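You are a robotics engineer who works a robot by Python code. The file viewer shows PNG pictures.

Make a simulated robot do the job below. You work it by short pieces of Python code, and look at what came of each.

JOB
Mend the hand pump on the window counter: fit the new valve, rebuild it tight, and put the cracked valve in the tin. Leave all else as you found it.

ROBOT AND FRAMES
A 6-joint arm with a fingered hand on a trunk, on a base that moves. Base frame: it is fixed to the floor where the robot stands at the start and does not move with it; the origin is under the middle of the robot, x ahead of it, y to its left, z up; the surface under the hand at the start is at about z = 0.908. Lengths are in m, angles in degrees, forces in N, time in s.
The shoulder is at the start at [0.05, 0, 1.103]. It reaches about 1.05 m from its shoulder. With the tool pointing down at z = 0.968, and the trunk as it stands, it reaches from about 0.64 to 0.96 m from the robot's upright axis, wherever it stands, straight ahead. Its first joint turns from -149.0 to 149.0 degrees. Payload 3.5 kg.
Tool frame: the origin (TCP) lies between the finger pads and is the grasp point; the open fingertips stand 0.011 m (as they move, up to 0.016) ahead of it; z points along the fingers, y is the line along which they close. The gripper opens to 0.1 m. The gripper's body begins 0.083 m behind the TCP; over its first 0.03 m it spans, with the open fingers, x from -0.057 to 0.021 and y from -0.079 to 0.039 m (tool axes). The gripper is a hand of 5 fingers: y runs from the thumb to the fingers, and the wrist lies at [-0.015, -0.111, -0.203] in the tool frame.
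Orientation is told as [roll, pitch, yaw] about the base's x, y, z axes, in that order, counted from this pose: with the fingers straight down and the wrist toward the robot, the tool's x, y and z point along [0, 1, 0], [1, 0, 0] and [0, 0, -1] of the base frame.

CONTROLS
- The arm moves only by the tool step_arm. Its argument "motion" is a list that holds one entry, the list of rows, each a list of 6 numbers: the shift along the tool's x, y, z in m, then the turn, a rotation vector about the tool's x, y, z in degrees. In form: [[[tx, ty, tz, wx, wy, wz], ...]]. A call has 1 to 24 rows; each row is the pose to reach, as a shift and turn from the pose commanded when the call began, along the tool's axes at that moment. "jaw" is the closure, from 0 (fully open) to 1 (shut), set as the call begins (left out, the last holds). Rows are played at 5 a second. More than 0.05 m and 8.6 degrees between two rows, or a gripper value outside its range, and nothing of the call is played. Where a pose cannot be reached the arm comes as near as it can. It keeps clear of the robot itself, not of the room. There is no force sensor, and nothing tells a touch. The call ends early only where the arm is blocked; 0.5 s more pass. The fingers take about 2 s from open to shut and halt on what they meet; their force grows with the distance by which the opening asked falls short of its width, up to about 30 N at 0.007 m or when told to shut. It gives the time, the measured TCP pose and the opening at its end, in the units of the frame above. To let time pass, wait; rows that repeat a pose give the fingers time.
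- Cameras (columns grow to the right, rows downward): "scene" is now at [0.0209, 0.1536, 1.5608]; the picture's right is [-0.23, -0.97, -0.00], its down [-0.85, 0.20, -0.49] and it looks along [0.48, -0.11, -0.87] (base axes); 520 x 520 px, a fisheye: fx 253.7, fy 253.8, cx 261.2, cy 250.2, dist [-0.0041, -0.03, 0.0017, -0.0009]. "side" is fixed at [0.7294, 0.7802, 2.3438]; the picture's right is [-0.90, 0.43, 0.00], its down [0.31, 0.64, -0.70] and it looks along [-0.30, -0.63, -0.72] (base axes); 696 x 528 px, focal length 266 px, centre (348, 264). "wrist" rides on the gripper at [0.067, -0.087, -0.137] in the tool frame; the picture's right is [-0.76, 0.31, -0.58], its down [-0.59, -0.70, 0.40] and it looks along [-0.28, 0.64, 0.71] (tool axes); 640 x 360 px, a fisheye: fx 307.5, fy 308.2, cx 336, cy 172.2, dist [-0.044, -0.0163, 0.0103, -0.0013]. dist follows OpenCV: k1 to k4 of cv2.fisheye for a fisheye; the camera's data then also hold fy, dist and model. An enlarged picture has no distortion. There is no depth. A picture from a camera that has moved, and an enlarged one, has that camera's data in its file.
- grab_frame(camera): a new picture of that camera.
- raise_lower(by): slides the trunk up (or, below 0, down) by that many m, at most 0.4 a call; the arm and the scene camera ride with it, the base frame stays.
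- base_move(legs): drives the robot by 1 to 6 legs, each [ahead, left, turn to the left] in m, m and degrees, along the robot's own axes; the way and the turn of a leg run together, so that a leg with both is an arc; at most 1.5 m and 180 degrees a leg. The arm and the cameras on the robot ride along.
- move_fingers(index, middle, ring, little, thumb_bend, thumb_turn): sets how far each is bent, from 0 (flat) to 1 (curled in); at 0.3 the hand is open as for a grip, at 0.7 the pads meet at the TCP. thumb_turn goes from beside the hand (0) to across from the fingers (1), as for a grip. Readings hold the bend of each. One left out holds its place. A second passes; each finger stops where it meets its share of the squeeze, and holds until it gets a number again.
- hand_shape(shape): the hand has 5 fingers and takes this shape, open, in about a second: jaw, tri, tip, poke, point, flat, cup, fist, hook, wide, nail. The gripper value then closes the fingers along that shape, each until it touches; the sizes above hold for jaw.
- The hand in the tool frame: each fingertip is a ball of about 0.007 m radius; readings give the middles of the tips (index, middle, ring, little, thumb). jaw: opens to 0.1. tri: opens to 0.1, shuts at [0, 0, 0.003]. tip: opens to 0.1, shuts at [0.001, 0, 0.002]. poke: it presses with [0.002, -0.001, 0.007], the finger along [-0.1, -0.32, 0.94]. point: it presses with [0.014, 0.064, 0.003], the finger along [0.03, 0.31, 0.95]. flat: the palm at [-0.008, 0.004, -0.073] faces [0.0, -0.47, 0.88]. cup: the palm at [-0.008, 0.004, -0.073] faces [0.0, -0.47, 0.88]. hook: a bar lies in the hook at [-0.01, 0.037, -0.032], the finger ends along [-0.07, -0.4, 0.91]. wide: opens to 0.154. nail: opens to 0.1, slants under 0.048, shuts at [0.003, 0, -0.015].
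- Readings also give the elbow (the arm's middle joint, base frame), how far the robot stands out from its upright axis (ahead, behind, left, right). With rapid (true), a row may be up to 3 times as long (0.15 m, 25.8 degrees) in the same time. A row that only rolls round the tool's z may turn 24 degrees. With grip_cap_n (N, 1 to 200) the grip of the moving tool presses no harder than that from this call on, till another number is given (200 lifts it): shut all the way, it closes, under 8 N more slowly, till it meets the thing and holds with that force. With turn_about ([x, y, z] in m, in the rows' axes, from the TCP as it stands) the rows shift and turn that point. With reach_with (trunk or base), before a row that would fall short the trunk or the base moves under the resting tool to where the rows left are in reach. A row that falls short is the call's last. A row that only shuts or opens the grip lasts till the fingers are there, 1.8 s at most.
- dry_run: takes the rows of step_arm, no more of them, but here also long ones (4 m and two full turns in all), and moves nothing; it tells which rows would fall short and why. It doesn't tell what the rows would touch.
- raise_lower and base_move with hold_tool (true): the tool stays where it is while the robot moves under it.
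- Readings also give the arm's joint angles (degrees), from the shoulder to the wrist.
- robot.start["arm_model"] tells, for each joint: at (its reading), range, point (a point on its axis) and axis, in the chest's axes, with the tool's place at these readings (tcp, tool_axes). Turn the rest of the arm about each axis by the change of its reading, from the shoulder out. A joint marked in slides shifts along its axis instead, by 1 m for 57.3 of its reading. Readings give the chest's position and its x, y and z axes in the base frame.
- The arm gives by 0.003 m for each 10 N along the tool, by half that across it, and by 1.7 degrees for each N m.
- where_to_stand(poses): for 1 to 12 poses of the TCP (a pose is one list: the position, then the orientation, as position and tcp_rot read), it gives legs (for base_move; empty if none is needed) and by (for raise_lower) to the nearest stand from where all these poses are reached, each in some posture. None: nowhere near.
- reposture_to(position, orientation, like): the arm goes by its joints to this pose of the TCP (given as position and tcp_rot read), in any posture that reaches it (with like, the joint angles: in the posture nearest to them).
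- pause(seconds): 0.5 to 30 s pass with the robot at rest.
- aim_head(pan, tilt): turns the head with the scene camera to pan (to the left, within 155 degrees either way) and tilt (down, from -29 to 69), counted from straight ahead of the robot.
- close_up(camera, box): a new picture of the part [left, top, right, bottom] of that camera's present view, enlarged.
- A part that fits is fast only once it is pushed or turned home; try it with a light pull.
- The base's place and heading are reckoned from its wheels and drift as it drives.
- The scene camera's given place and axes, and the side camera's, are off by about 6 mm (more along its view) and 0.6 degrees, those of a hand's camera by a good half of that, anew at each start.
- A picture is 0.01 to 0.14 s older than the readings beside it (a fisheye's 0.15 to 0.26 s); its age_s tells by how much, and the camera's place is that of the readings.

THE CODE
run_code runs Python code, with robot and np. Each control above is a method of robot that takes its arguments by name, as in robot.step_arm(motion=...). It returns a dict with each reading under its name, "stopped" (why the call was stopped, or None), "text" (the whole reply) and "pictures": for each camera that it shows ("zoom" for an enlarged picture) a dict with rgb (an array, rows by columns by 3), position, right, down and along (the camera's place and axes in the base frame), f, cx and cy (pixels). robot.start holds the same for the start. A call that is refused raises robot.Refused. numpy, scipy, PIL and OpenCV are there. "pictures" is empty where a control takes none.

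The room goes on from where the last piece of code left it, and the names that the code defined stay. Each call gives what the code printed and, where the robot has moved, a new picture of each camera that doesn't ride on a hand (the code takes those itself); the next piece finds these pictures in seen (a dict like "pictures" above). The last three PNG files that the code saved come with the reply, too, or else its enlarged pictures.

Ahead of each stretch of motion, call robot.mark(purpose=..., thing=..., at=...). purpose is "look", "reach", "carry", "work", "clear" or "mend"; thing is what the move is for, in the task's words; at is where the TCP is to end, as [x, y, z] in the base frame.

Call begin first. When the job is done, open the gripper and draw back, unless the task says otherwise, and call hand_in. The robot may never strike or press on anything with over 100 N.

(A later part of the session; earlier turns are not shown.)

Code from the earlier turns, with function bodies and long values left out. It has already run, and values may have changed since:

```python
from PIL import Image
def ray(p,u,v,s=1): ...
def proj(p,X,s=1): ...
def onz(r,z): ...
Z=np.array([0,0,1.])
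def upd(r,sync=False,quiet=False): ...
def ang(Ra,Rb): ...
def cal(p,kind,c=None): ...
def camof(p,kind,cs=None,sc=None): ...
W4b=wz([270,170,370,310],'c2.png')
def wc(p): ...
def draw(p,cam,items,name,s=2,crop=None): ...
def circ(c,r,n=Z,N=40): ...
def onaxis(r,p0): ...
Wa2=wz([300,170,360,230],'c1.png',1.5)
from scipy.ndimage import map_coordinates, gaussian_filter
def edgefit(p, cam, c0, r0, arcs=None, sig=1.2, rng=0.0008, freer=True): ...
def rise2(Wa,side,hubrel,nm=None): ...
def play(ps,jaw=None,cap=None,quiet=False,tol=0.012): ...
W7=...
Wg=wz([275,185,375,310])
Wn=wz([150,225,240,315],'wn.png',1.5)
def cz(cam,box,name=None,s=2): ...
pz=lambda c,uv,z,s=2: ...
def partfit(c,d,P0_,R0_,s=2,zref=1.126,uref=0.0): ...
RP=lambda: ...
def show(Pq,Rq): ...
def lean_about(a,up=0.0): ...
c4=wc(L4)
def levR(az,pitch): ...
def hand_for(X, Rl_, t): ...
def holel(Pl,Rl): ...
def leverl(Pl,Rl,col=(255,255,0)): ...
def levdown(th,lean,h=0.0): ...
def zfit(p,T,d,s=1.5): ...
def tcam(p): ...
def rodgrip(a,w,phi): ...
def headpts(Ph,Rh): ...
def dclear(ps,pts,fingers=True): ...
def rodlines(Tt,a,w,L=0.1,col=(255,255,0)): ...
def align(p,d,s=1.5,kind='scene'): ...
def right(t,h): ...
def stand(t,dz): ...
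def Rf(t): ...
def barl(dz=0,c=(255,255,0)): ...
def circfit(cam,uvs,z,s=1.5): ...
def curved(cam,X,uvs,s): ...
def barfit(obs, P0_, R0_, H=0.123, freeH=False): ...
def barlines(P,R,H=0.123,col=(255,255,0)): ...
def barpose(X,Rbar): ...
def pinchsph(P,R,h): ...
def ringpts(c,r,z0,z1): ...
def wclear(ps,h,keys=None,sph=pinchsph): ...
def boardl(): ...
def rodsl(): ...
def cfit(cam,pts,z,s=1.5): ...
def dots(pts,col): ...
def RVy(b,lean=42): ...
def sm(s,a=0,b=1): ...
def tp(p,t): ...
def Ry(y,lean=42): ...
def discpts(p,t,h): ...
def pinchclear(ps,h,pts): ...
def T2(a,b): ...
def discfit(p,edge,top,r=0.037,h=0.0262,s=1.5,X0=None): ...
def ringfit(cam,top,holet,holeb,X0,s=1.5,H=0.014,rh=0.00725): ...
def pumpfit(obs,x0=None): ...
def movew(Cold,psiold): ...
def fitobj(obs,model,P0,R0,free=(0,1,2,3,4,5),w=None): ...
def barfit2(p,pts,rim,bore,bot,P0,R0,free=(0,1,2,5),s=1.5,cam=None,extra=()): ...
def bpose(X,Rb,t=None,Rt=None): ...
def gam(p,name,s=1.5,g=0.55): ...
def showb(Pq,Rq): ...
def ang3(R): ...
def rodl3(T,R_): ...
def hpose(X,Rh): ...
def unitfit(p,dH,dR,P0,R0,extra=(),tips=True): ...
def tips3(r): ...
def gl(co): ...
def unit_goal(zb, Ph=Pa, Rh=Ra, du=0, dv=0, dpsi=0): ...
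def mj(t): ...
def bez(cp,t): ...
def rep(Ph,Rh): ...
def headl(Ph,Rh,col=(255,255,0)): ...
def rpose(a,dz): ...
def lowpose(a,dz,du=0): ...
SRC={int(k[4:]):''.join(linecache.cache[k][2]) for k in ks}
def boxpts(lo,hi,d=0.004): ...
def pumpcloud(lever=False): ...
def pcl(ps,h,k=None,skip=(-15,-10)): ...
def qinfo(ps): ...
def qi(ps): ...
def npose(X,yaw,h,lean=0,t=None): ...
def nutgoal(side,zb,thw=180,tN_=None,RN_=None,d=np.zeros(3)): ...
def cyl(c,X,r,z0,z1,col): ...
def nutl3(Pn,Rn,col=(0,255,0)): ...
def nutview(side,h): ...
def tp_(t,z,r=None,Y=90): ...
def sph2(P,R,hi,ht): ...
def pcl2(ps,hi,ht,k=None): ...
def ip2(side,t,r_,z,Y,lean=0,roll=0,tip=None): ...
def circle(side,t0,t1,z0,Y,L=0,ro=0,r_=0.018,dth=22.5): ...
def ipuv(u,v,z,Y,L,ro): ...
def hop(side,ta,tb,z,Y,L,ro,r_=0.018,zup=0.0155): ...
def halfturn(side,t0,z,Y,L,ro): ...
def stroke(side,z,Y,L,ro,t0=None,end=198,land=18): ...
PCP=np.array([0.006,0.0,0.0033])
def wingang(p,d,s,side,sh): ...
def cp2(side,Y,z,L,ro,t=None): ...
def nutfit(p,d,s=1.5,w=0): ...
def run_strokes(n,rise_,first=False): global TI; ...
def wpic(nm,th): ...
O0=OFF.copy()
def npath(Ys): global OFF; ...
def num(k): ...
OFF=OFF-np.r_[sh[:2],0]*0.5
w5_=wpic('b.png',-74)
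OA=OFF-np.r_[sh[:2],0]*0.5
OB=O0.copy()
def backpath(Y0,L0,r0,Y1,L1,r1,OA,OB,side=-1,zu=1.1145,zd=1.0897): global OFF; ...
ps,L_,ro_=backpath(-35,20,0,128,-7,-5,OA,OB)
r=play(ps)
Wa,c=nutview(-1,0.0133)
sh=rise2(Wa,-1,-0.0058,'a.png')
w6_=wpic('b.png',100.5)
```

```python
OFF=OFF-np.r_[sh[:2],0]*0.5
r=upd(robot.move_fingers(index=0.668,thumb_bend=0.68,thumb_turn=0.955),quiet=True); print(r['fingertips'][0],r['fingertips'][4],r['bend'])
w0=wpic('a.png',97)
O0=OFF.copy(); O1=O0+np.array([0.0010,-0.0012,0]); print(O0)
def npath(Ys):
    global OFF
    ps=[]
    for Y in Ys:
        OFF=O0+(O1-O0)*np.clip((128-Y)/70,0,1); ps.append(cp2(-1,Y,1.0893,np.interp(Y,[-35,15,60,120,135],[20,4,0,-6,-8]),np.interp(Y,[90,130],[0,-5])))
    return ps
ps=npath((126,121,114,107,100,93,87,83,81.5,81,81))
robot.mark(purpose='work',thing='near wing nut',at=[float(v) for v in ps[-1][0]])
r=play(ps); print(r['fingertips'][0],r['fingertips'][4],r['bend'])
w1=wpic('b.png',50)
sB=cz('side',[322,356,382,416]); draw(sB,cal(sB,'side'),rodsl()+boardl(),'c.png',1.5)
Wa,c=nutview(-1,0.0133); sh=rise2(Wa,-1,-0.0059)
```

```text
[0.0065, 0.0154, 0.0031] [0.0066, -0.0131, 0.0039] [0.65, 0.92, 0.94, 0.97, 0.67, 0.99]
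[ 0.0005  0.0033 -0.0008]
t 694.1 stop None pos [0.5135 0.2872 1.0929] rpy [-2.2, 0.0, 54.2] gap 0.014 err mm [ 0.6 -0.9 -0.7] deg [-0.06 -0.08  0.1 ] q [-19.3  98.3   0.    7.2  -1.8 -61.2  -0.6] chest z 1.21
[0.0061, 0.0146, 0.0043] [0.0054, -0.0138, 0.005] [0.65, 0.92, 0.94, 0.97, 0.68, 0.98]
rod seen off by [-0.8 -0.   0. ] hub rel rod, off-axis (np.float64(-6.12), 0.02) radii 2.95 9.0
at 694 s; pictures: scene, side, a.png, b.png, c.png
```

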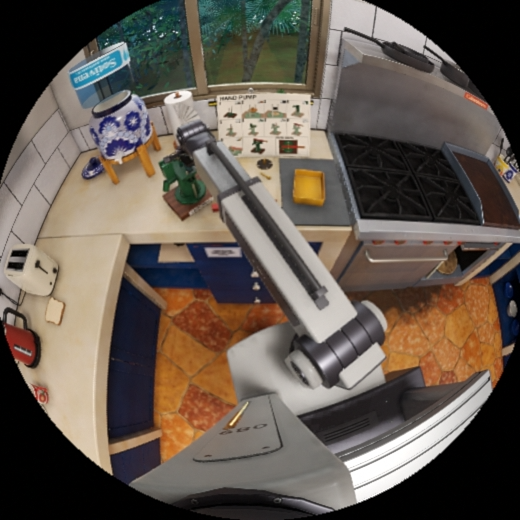

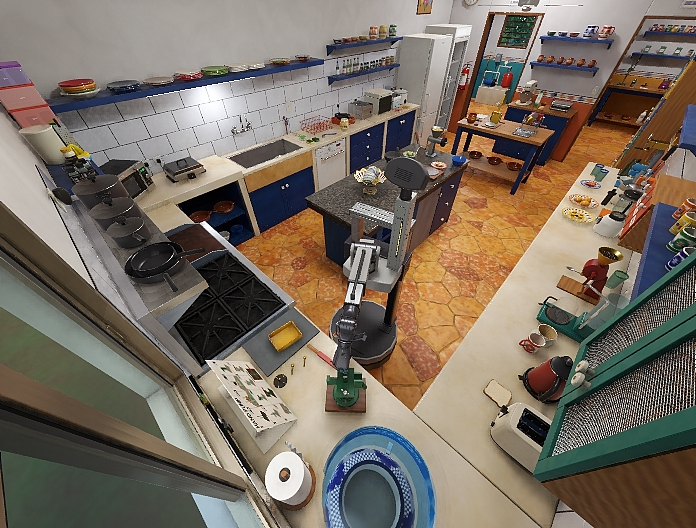

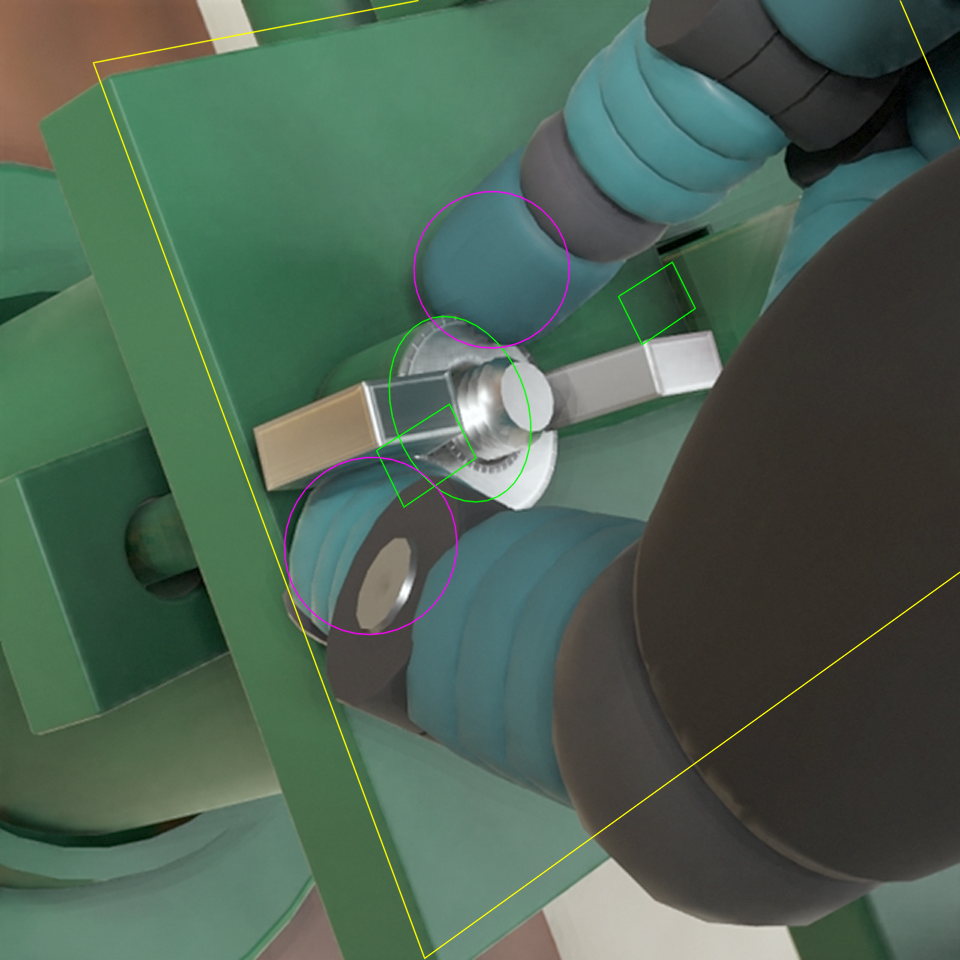

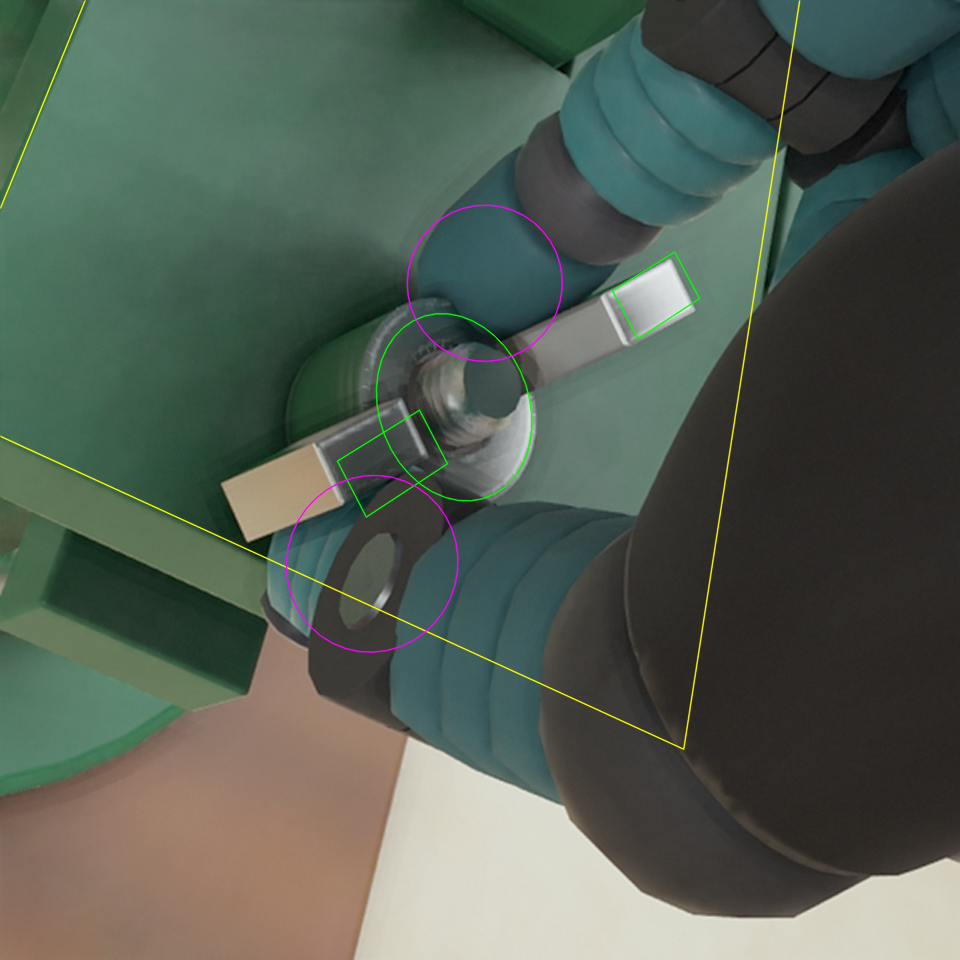

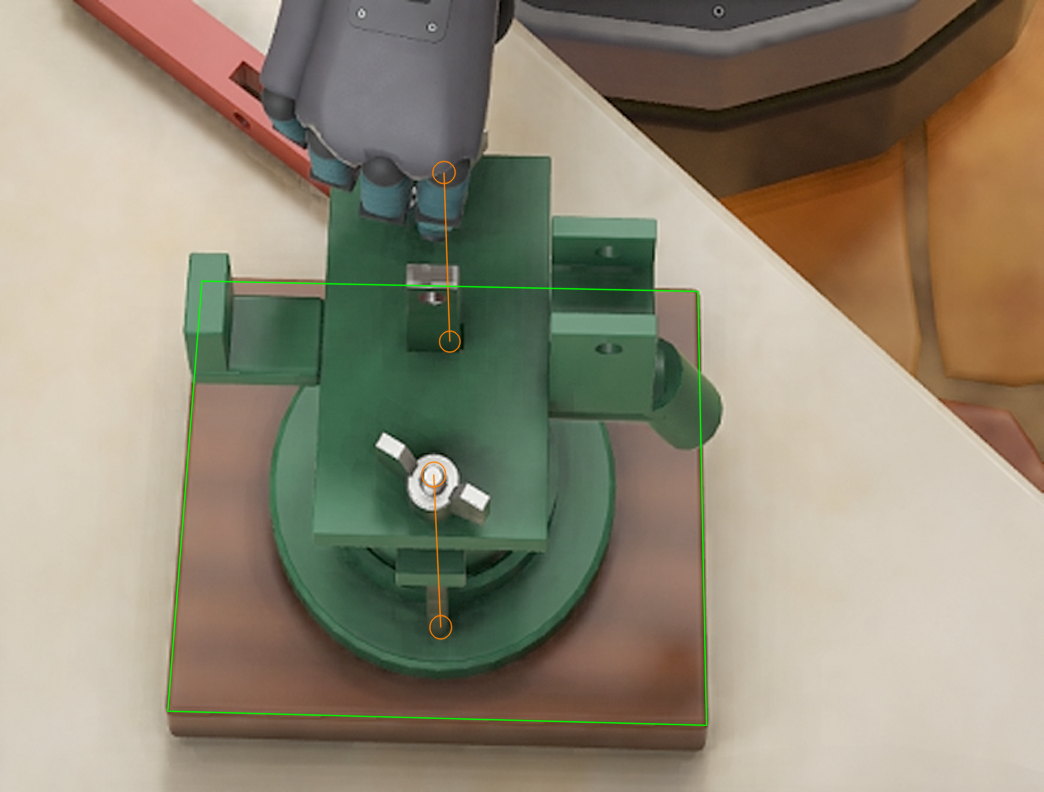

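```python
wingang(w1,{'aol':(672,257),'aor':(697,307),'air':(629,346),'ail':(602,295),'bor':(317,443),'bir':(403,400),'bol':(344,503),'blr':(221,485),'bll':(249,541)},1.5,-1,np.zeros(3))
O0=OFF-np.r_[sh[:2],0]*0.7; O1=O0+np.array([0.0004,-0.0012,0])
def npath(Ys,Ya,Yb):
    global OFF
    ps=[]
    for Y in Ys:
        OFF=O0+(O1-O0)*np.clip((Ya-Y)/(Ya-Yb),0,1); ps.append(cp2(-1,Y,1.0893,np.interp(Y,[-35,15,60,120,135],[20,4,0,-6,-8]),np.interp(Y,[90,130],[0,-5])))
    return ps
ps=npath((79,74,67,60,53,46,40,36.5,35,35),81,35)
robot.mark(purpose='work',thing='near wing nut',at=[float(v) for v in ps[-1][0]])
r=play(ps); print(r['fingertips'][0],r['fingertips'][4],r['bend'])
w1=wpic('b.png',3)
sB=cz('side',[322,356,382,416]); draw(sB,cal(sB,'side'),rodsl()+boardl(),'c.png',1.5)
Wa,c=nutview(-1,0.0133); sh=rise2(Wa,-1,-0.0062,'a.png')
```

```text
wing 47.0 shift [-1.1 -0.3] rms 1.9
t 696.4 stop None pos [0.5066 0.2867 1.0913] rpy [1.9, 0.0, 8.2] gap 0.0138 err mm [-1.5 -0.3 -1.9] deg [-0.32 -0.05  0.1 ] q [-26.3  97.9   0.    8.2 -28.6 -74.2  55.4] chest z 1.21
[0.0062, 0.0161, 0.004] [0.0076, -0.0131, 0.0043] [0.64, 0.92, 0.94, 0.97, 0.68, 0.97]
rod seen off by [0.2 1.2 0. ] hub rel rod, off-axis (np.float64(-6.15), 0.01) radii 2.95 8.95
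at 696 s; pictures: scene, side, b.png, c.png, a.png
```

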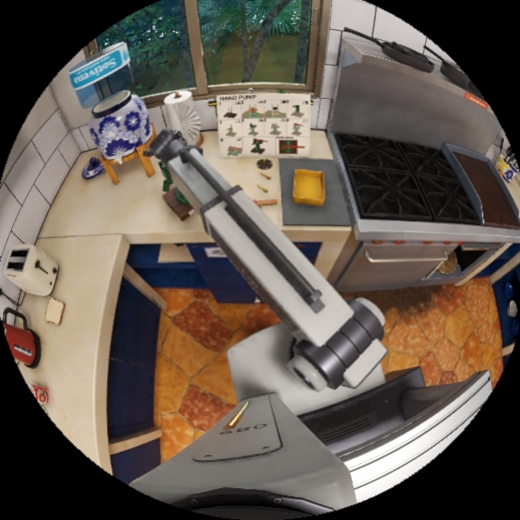

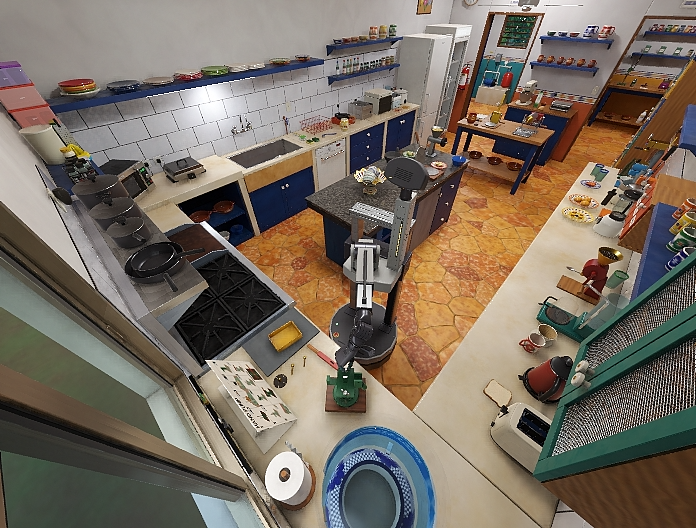

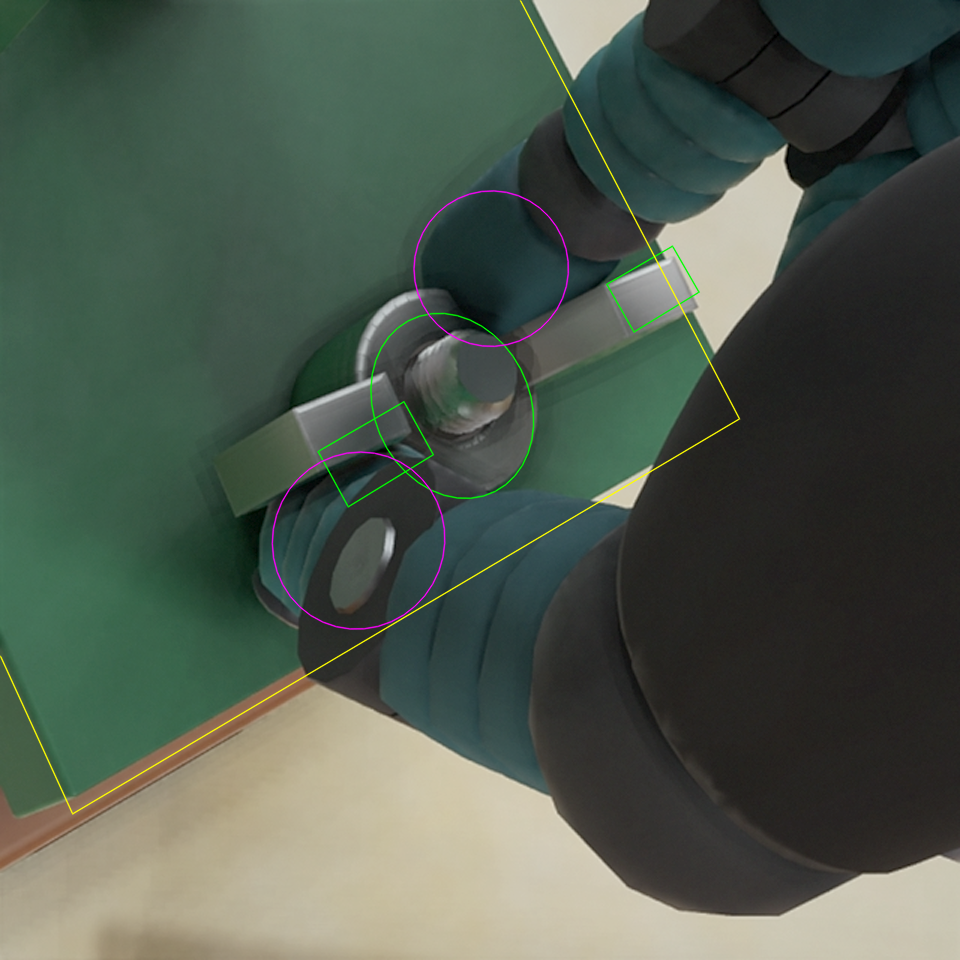

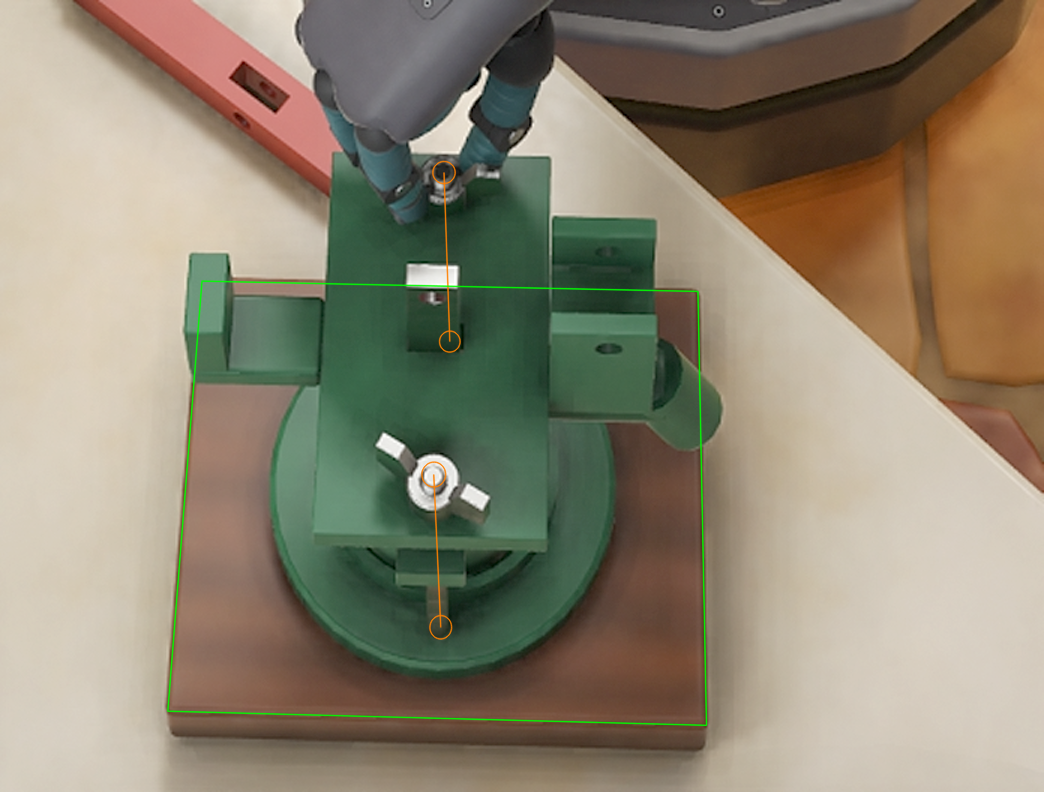

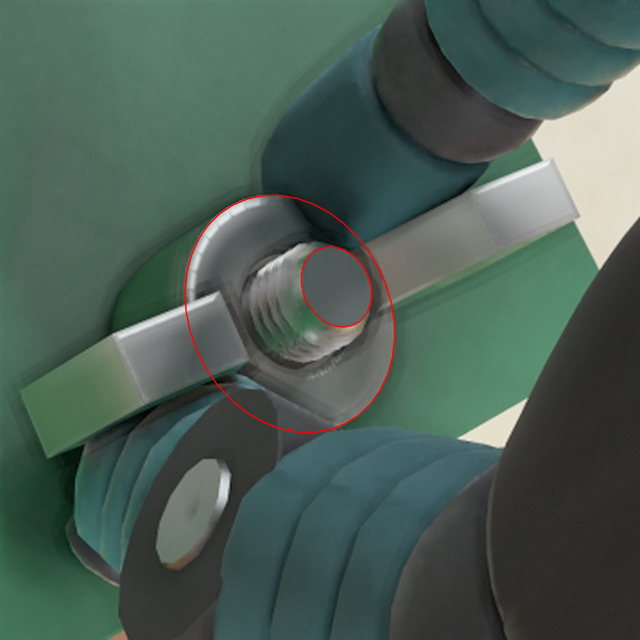

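```python
wingang(w1,{'aol':(672,258),'aor':(697,307),'air':(625,336),'ail':(603,285),'bor':(294,410),'bir':(385,373),'bol':(319,468),'blr':(213,461),'bll':(237,516)},1.5,-1,np.zeros(3))
O0=OFF-np.r_[sh[:2],0]*0.7; O1=O0+np.array([0.0,0.0,0])
ps=npath((33,28,21,14,8,3,0.5,0,0),35,0)
robot.mark(purpose='work',thing='near wing nut',at=[float(v) for v in ps[-1][0]])
r=play(ps); print(r['fingertips'][0],r['fingertips'][4],r['bend'])
w1=wpic('b.png',-38)
sB=cz('side',[322,356,382,416]); draw(sB,cal(sB,'side'),rodsl()+boardl(),'c.png',1.5)
Wa,c=nutview(-1,0.0133); sh=rise2(Wa,-1,-0.0063,'a.png')
```

```text
wing 176.9 shift [-0.5  1.2] rms 1.8
t 698.2 stop None pos [0.5045 0.2872 1.0922] rpy [8.7, -0.1, -26.3] gap 0.0142 err mm [-0.4 -0.8 -0.3] deg [-0.13 -0.04  0.6 ] q [-29.7  97.    0.   10.1 -37.2 -89.2  91.7] chest z 1.21
[0.0062, 0.0161, 0.004] [0.0076, -0.0131, 0.0043] [0.64, 0.92, 0.94, 0.97, 0.68, 0.97]
rod seen off by [1.2 1.  0. ] hub rel rod, off-axis (np.float64(-6.32), 0.01) radii 2.96 8.97
at 698 s; pictures: scene, side, b.png, c.png, a.png
```

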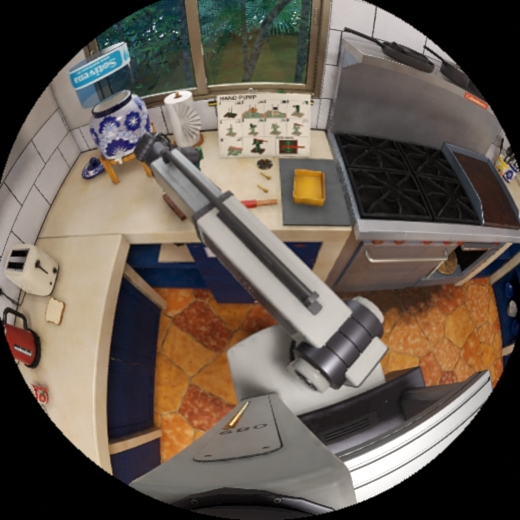

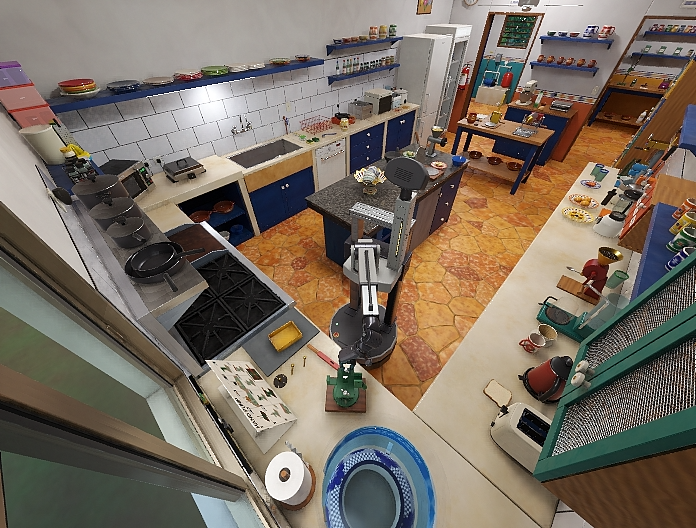

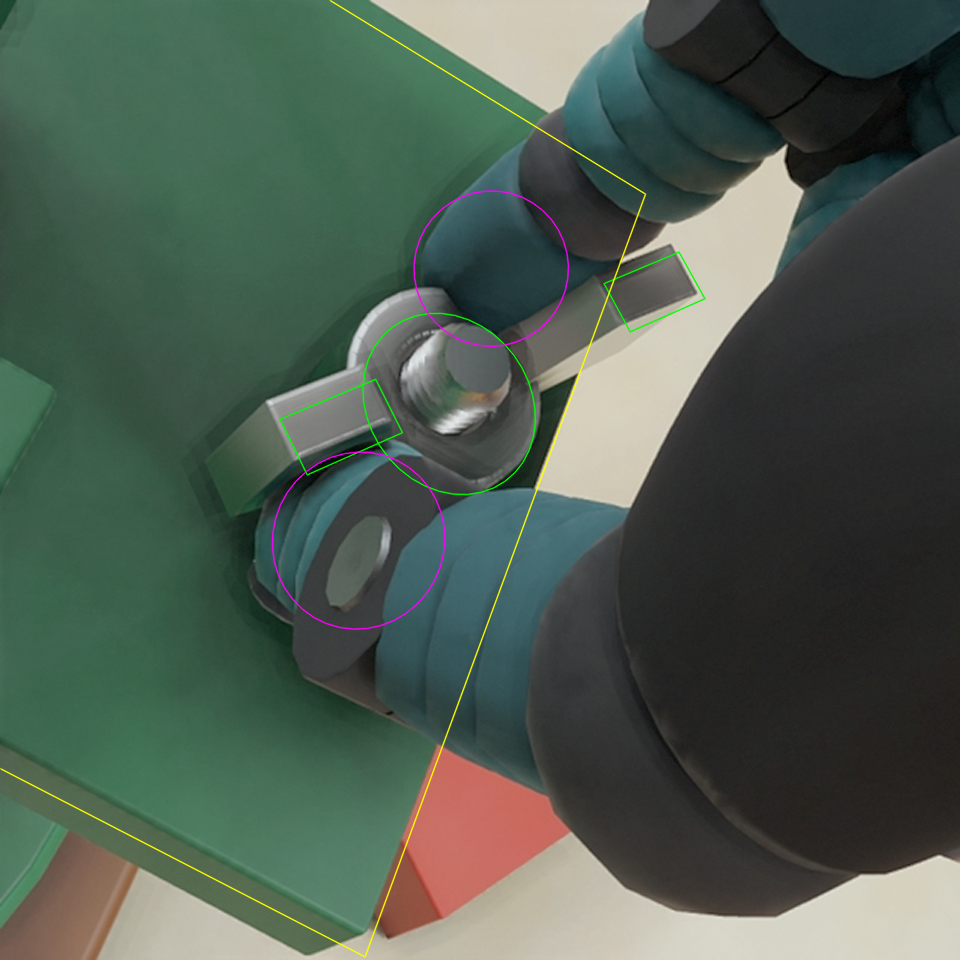

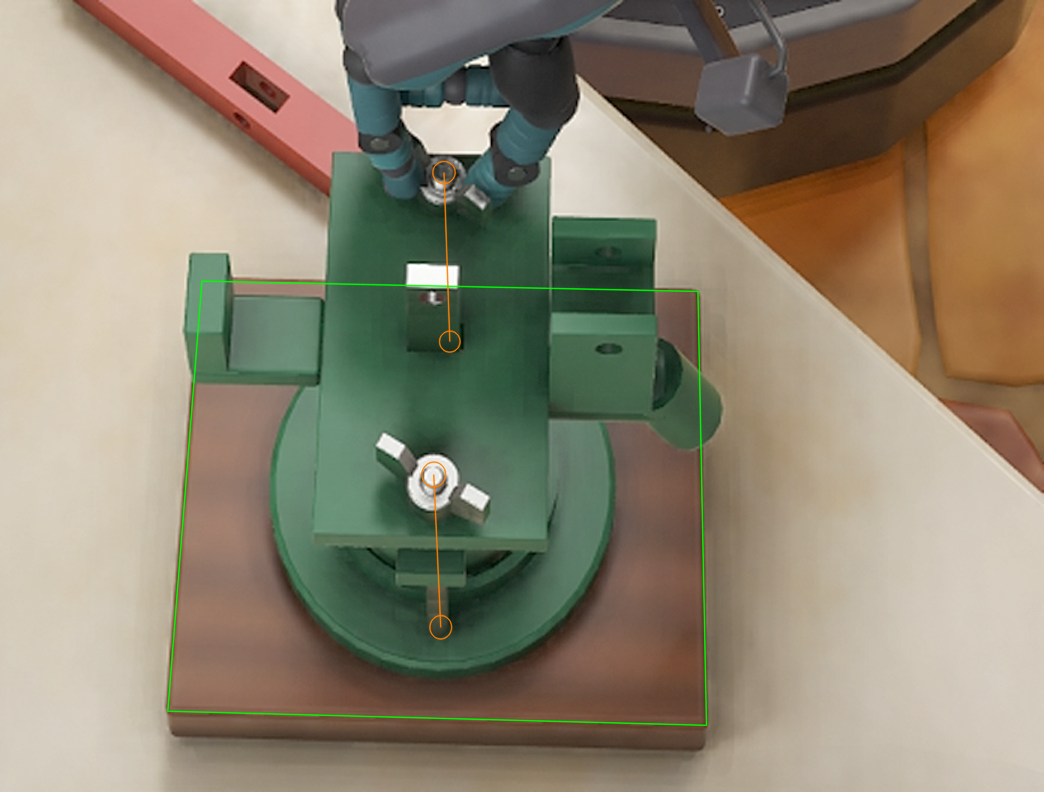

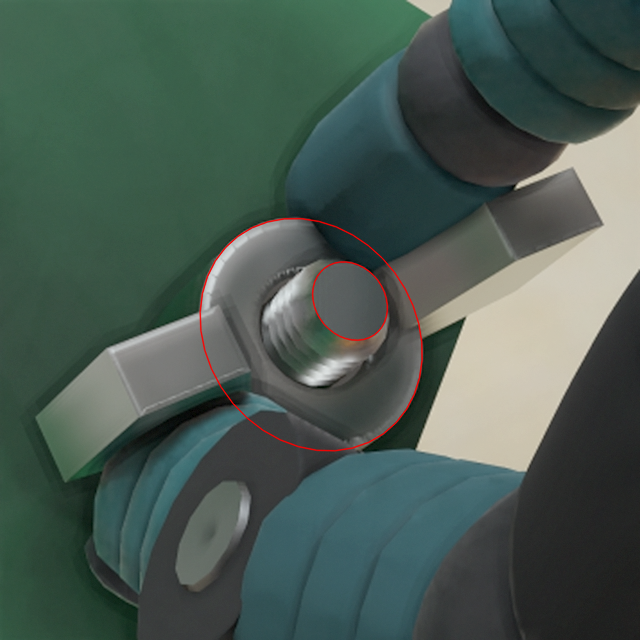

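```python
def show(p,nm,s=1.0):
    im=Image.fromarray(np.asarray(p['rgb'])); im=im.resize((int(im.width*s),int(im.height*s)),Image.LANCZOS); im.save(nm)
for n in ('W4b','Wa2','Wg','W6','W7','Wb','Wn','Wk'):
    p=globals()[n]; print(n,np.asarray(p['rgb']).shape,p['f'],'T' in p)
show(W4b,'a.png',2); show(Wg,'b.png',1.5); show(Wa2,'c.png',1.5)
```

```text
W4b (640, 640, 3) 1275.2 False
Wa2 (640, 640, 3) 2387.5 True
Wg (640, 640, 3) 1416.3 True
W6 (640, 640, 3) 487.3 True
W7 (640, 640, 3) 1277.5 True
Wb (640, 640, 3) 1416.3 True
Wn (640, 640, 3) 1369.9 True
Wk (640, 640, 3) 336.3 True
at 698 s; pictures: a.png, b.png, c.png
```

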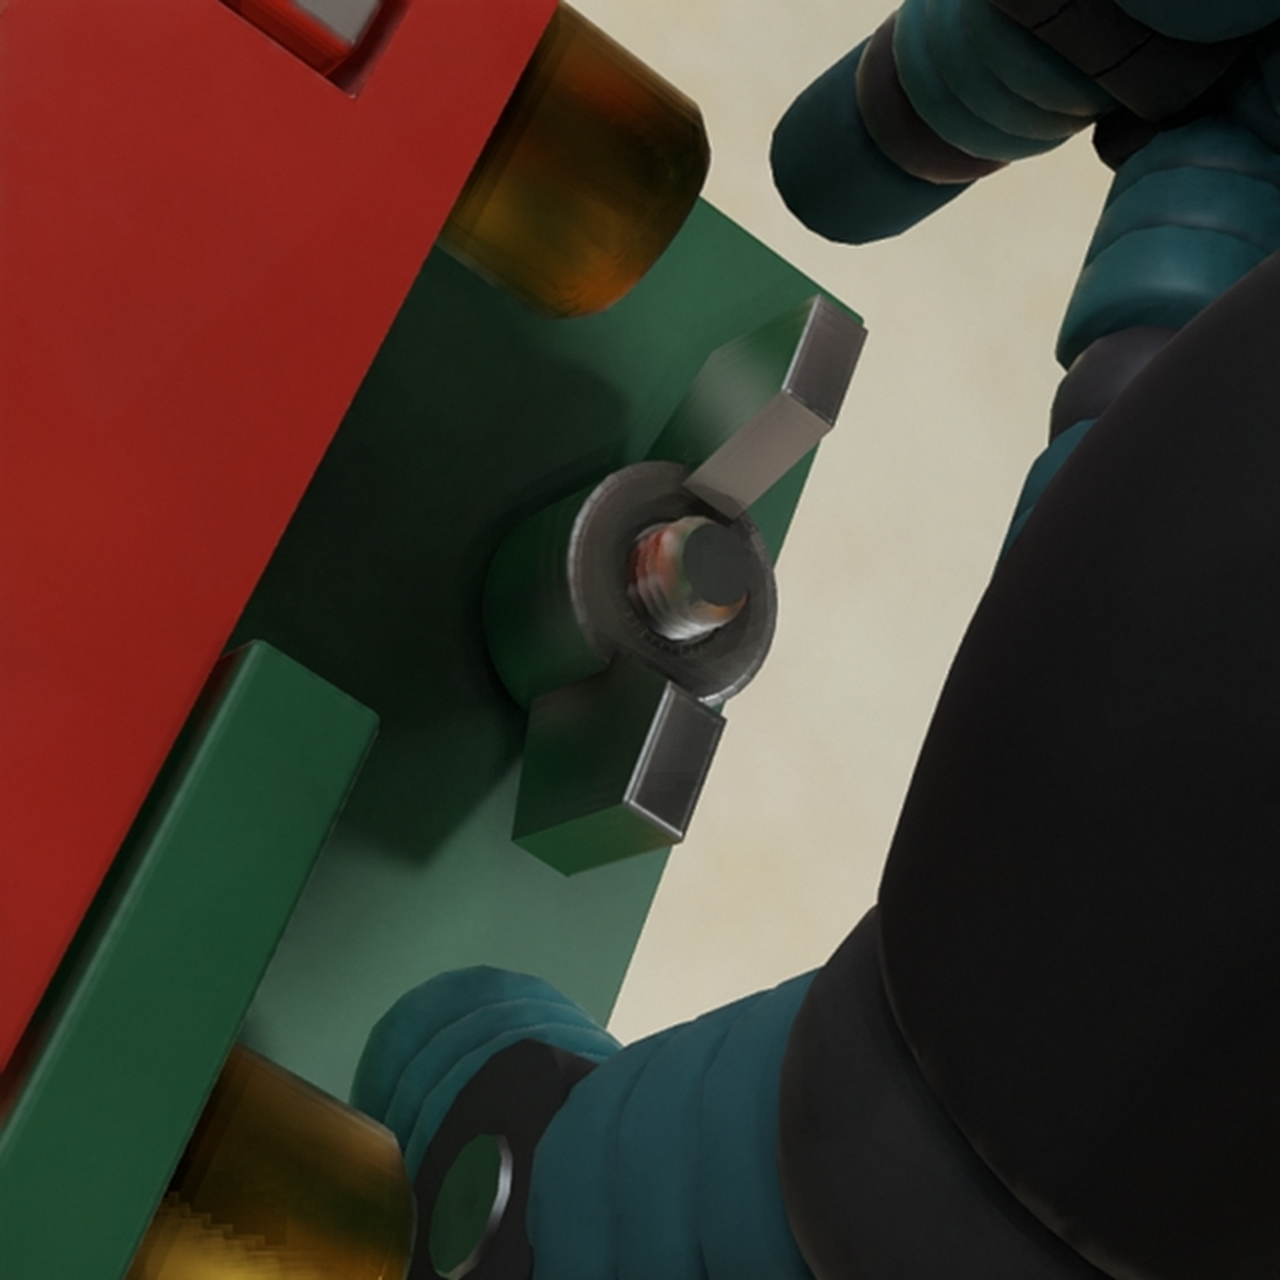

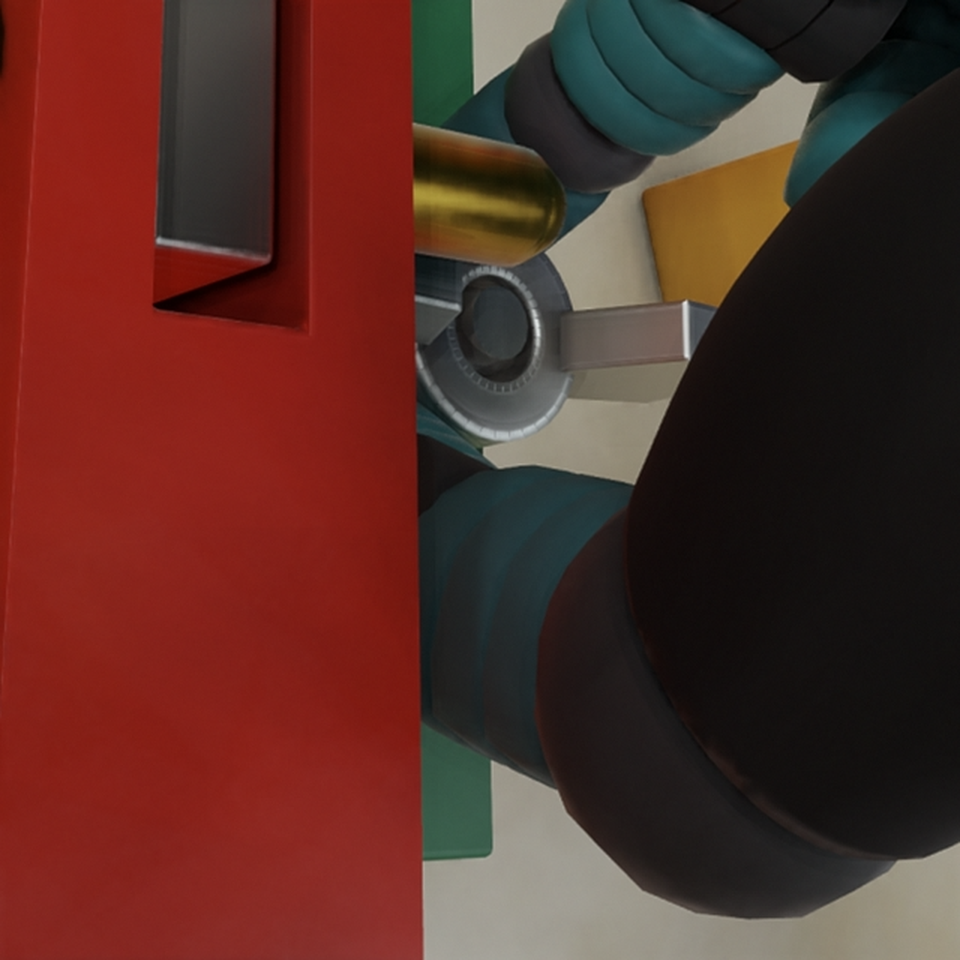

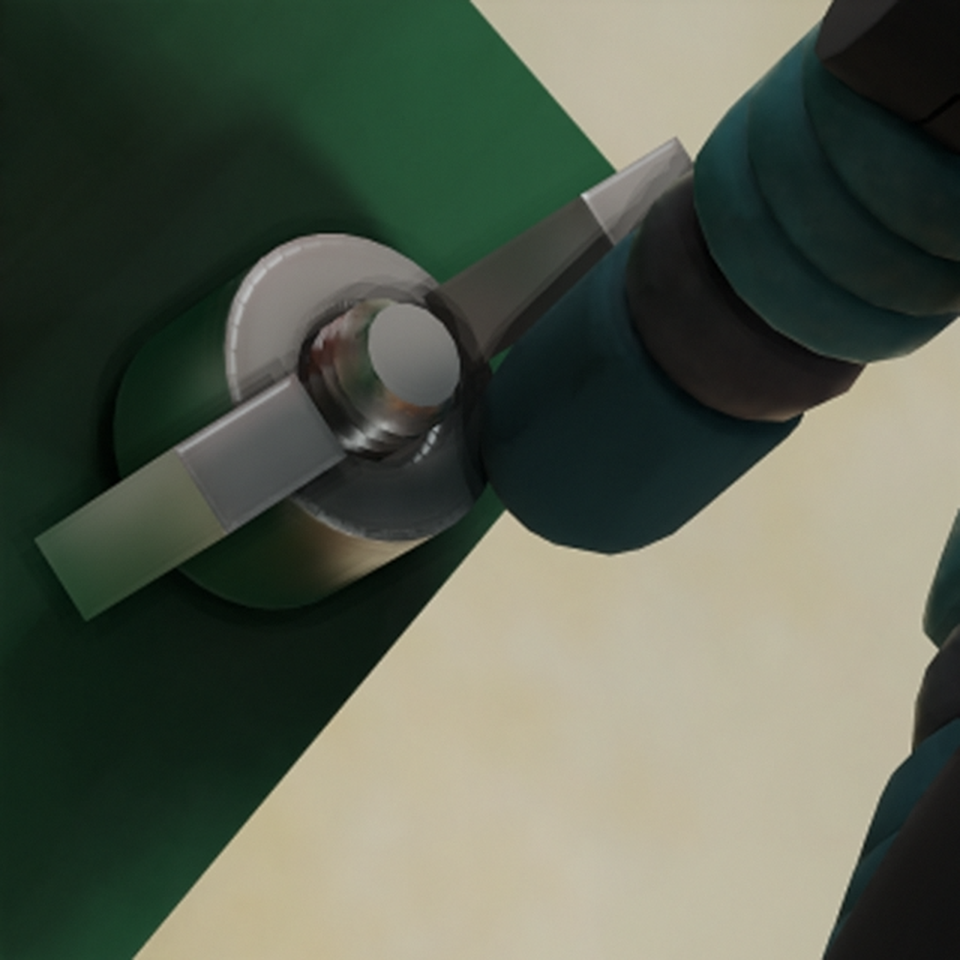

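```python
def hubh(p,cam,hubuv,roduv,s,nm,arc=40):
    cr,rr=edgefit(p,cam,onz(ray(cam,*roduv,s),1.0984),0.0029,rng=0.0005)
    h0=onaxis(ray(cam,*hubuv,s),cr)[0]/1000
    ch,rh=edgefit(p,cam,onz(ray(cam,*hubuv,s),1.0984+h0),0.0089,rng=0.0007)
    uv=proj(cam,ch)[0]; rel=onaxis(ray(cam,*uv),cr); ch=cr+Z*rel[0]/1000
    o=ray(cam,*uv)[0]; d=(o-ch); az=np.arctan2(d[1],d[0])
    G=gaussian_filter(np.asarray(p['rgb']).astype(float),(1,1,0)); out=[]
    hs=np.arange(0.010,0.016,0.00005)
    for a in np.radians(np.arange(-70,71,10)):
        D=np.array([np.cos(az+a),np.sin(az+a),0]); tt=np.array([-D[1],D[0],0]); pr=0
        for k in (-2,-1,0,1,2):
            Dk=D*np.cos(k*0.03)+tt*np.sin(k*0.03)
            uv=proj(cam,np.array([ch+Dk*0.009-h*Z for h in hs])); pr=pr+np.stack([map_coordinates(G[...,k],[uv[:,1],uv[:,0]],order=1) for k in range(3)],1)
        g=np.linalg.norm(np.gradient(pr,axis=0),axis=1); out.append((round(hs[g.argmax()]*1000,2),round(g.max(),1)))
    print(nm,rel,round(rr*1000,2),round(rh*1000,2),[(float(a),float(b)) for a,b in out])
    draw(p,cam,[(circ(cr,rr),(255,0,0)),(circ(ch,rh),(255,0,0)),(circ(ch-0.013*Z,0.009),(255,255,0))],nm,1.5)
hubh(W4b,c4,(673,583),(716,560),2,'a.png')
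hubh(Wa2,wc(Wa2),(361,387),(414,355),1.5,'b.png')
hubh(w6_,wc(w6_),(467,410),(516,390),1.5,'c.png')
```

```text
a.png (np.float64(-13.65), 6.28) 3.36 8.48 [(14.25, 1.7), (13.5, 1.8), (12.8, 1.8), (13.0, 1.7), (12.4, 1.8), (12.25, 1.8), (12.1, 1.8), (12.1, 1.7), (11.45, 2.2), (11.95, 2.0), (11.4, 2.1), (10.25, 5.5), (11.05, 4.4), (11.6, 2.8), (12.25, 2.1)]
b.png (np.float64(-4.73), 0.03) 2.96 9.02 [(12.2, 3.7), (12.1, 8.0), (12.0, 13.6), (11.95, 13.5), (11.95, 14.5), (11.95, 7.9), (15.1, 1.8), (11.25, 1.7), (10.45, 2.6), (11.9, 14.0), (11.9, 18.3), (11.85, 16.5), (11.75, 11.2), (11.6, 6.2), (11.4, 3.9)]
c.png (np.float64(-5.84), 0.01) 2.97 9.03 [(10.2, 2.3), (10.15, 2.7), (11.7, 4.7), (11.7, 6.6), (11.7, 6.8), (11.7, 6.4), (11.25, 15.0), (11.3, 11.2), (12.7, 3.6), (14.25, 0.9), (13.85, 0.7), (15.95, 2.5), (12.9, 5.9), (12.8, 5.3), (13.4, 6.0)]
at 698 s; pictures: a.png, b.png, c.png
```

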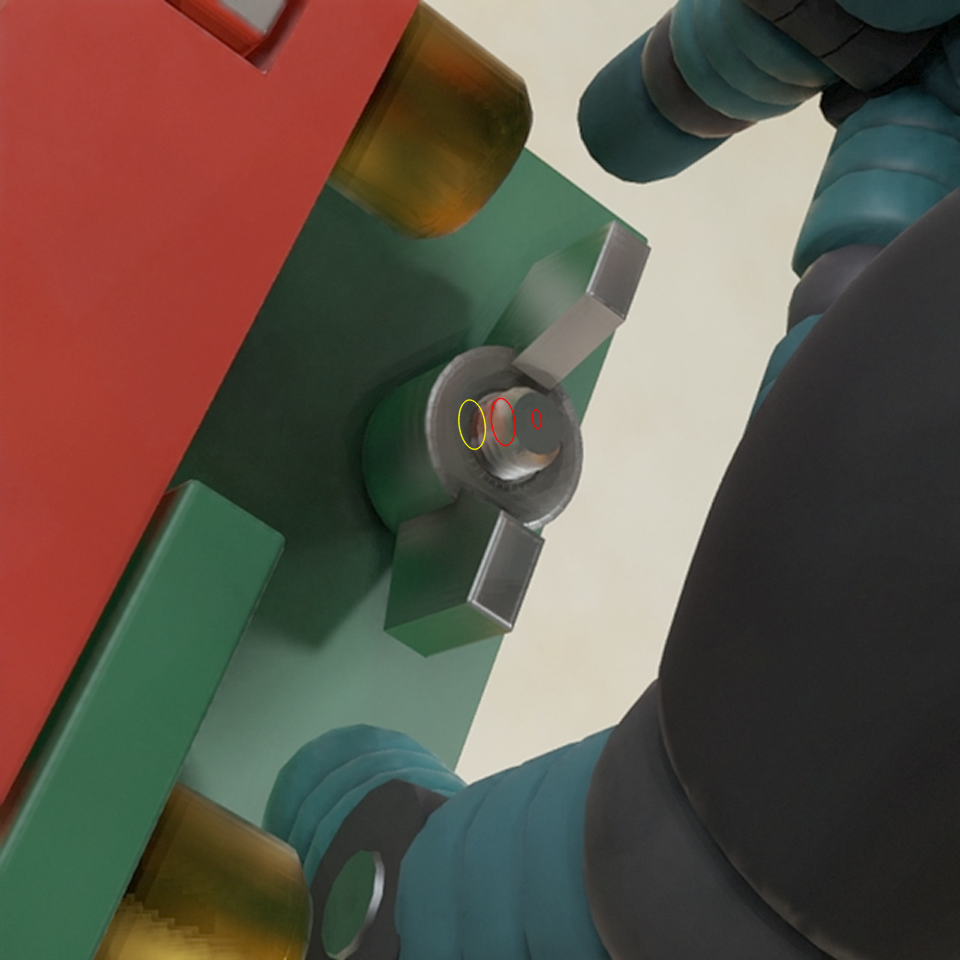

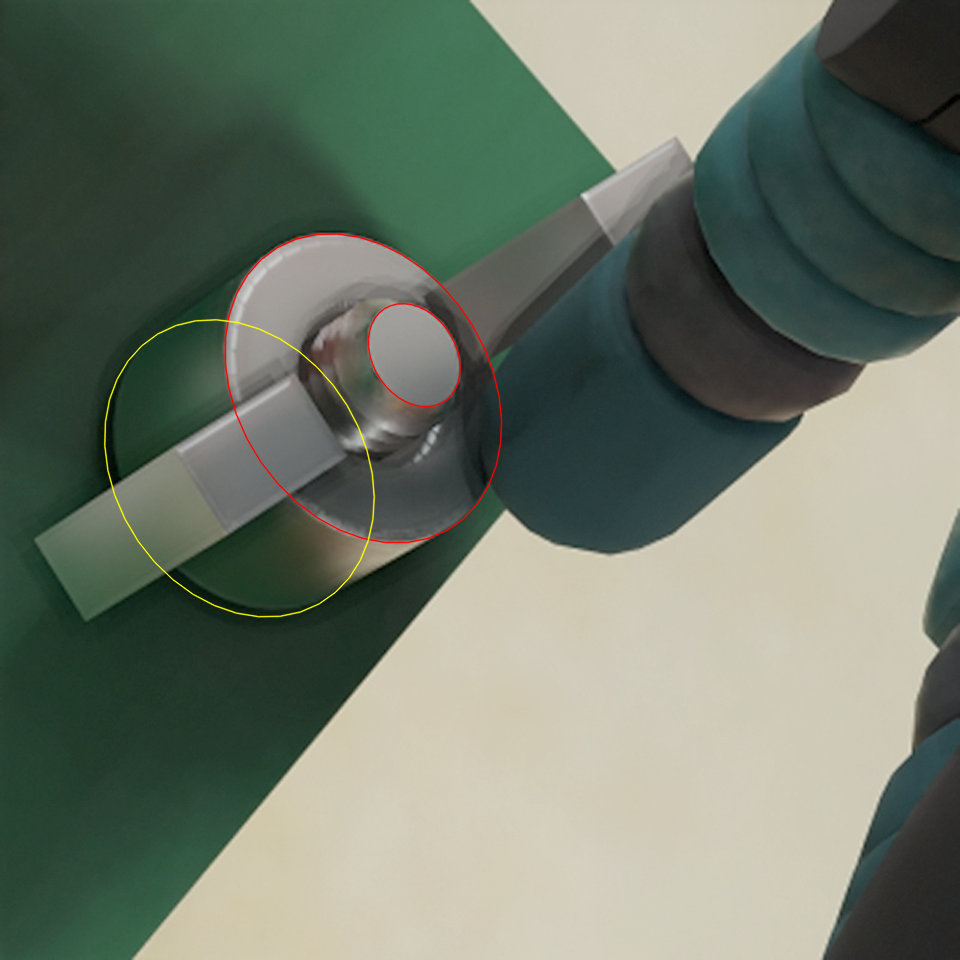

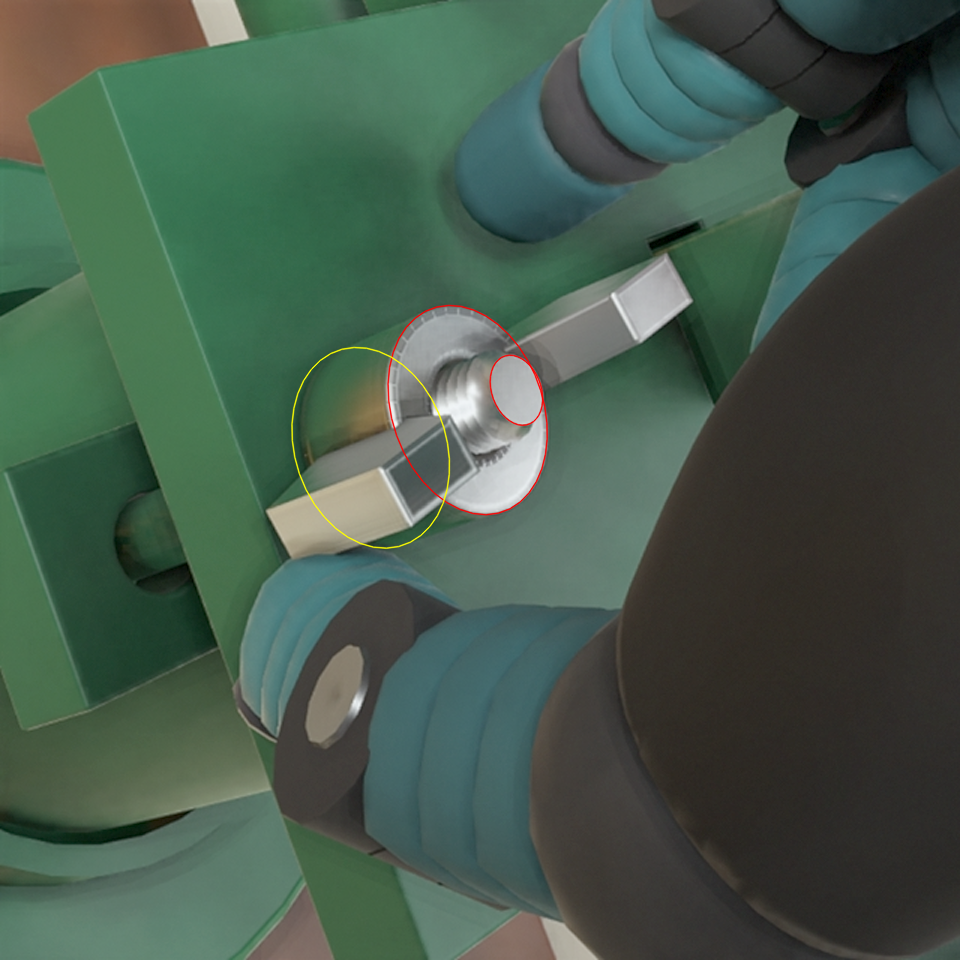

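```python
c4o=camof(W4b,'wrist')
hubh(W4b,c4o,(673,583),(716,560),2,'a.png')
show(W7,'b.png',1.5); show(Wn,'c.png',1.5)
```

```text
a.png (np.float64(-5.95), 0.12) 3.31 9.01 [(11.65, 1.0), (11.8, 1.2), (11.6, 2.7), (11.75, 2.4), (11.7, 2.6), (11.85, 2.3), (11.8, 3.1), (11.9, 5.8), (11.9, 7.1), (11.9, 5.9), (11.8, 5.1), (13.95, 3.7), (11.8, 0.6), (13.45, 0.5), (10.0, 0.4)]
at 698 s; pictures: a.png, b.png, c.png
```

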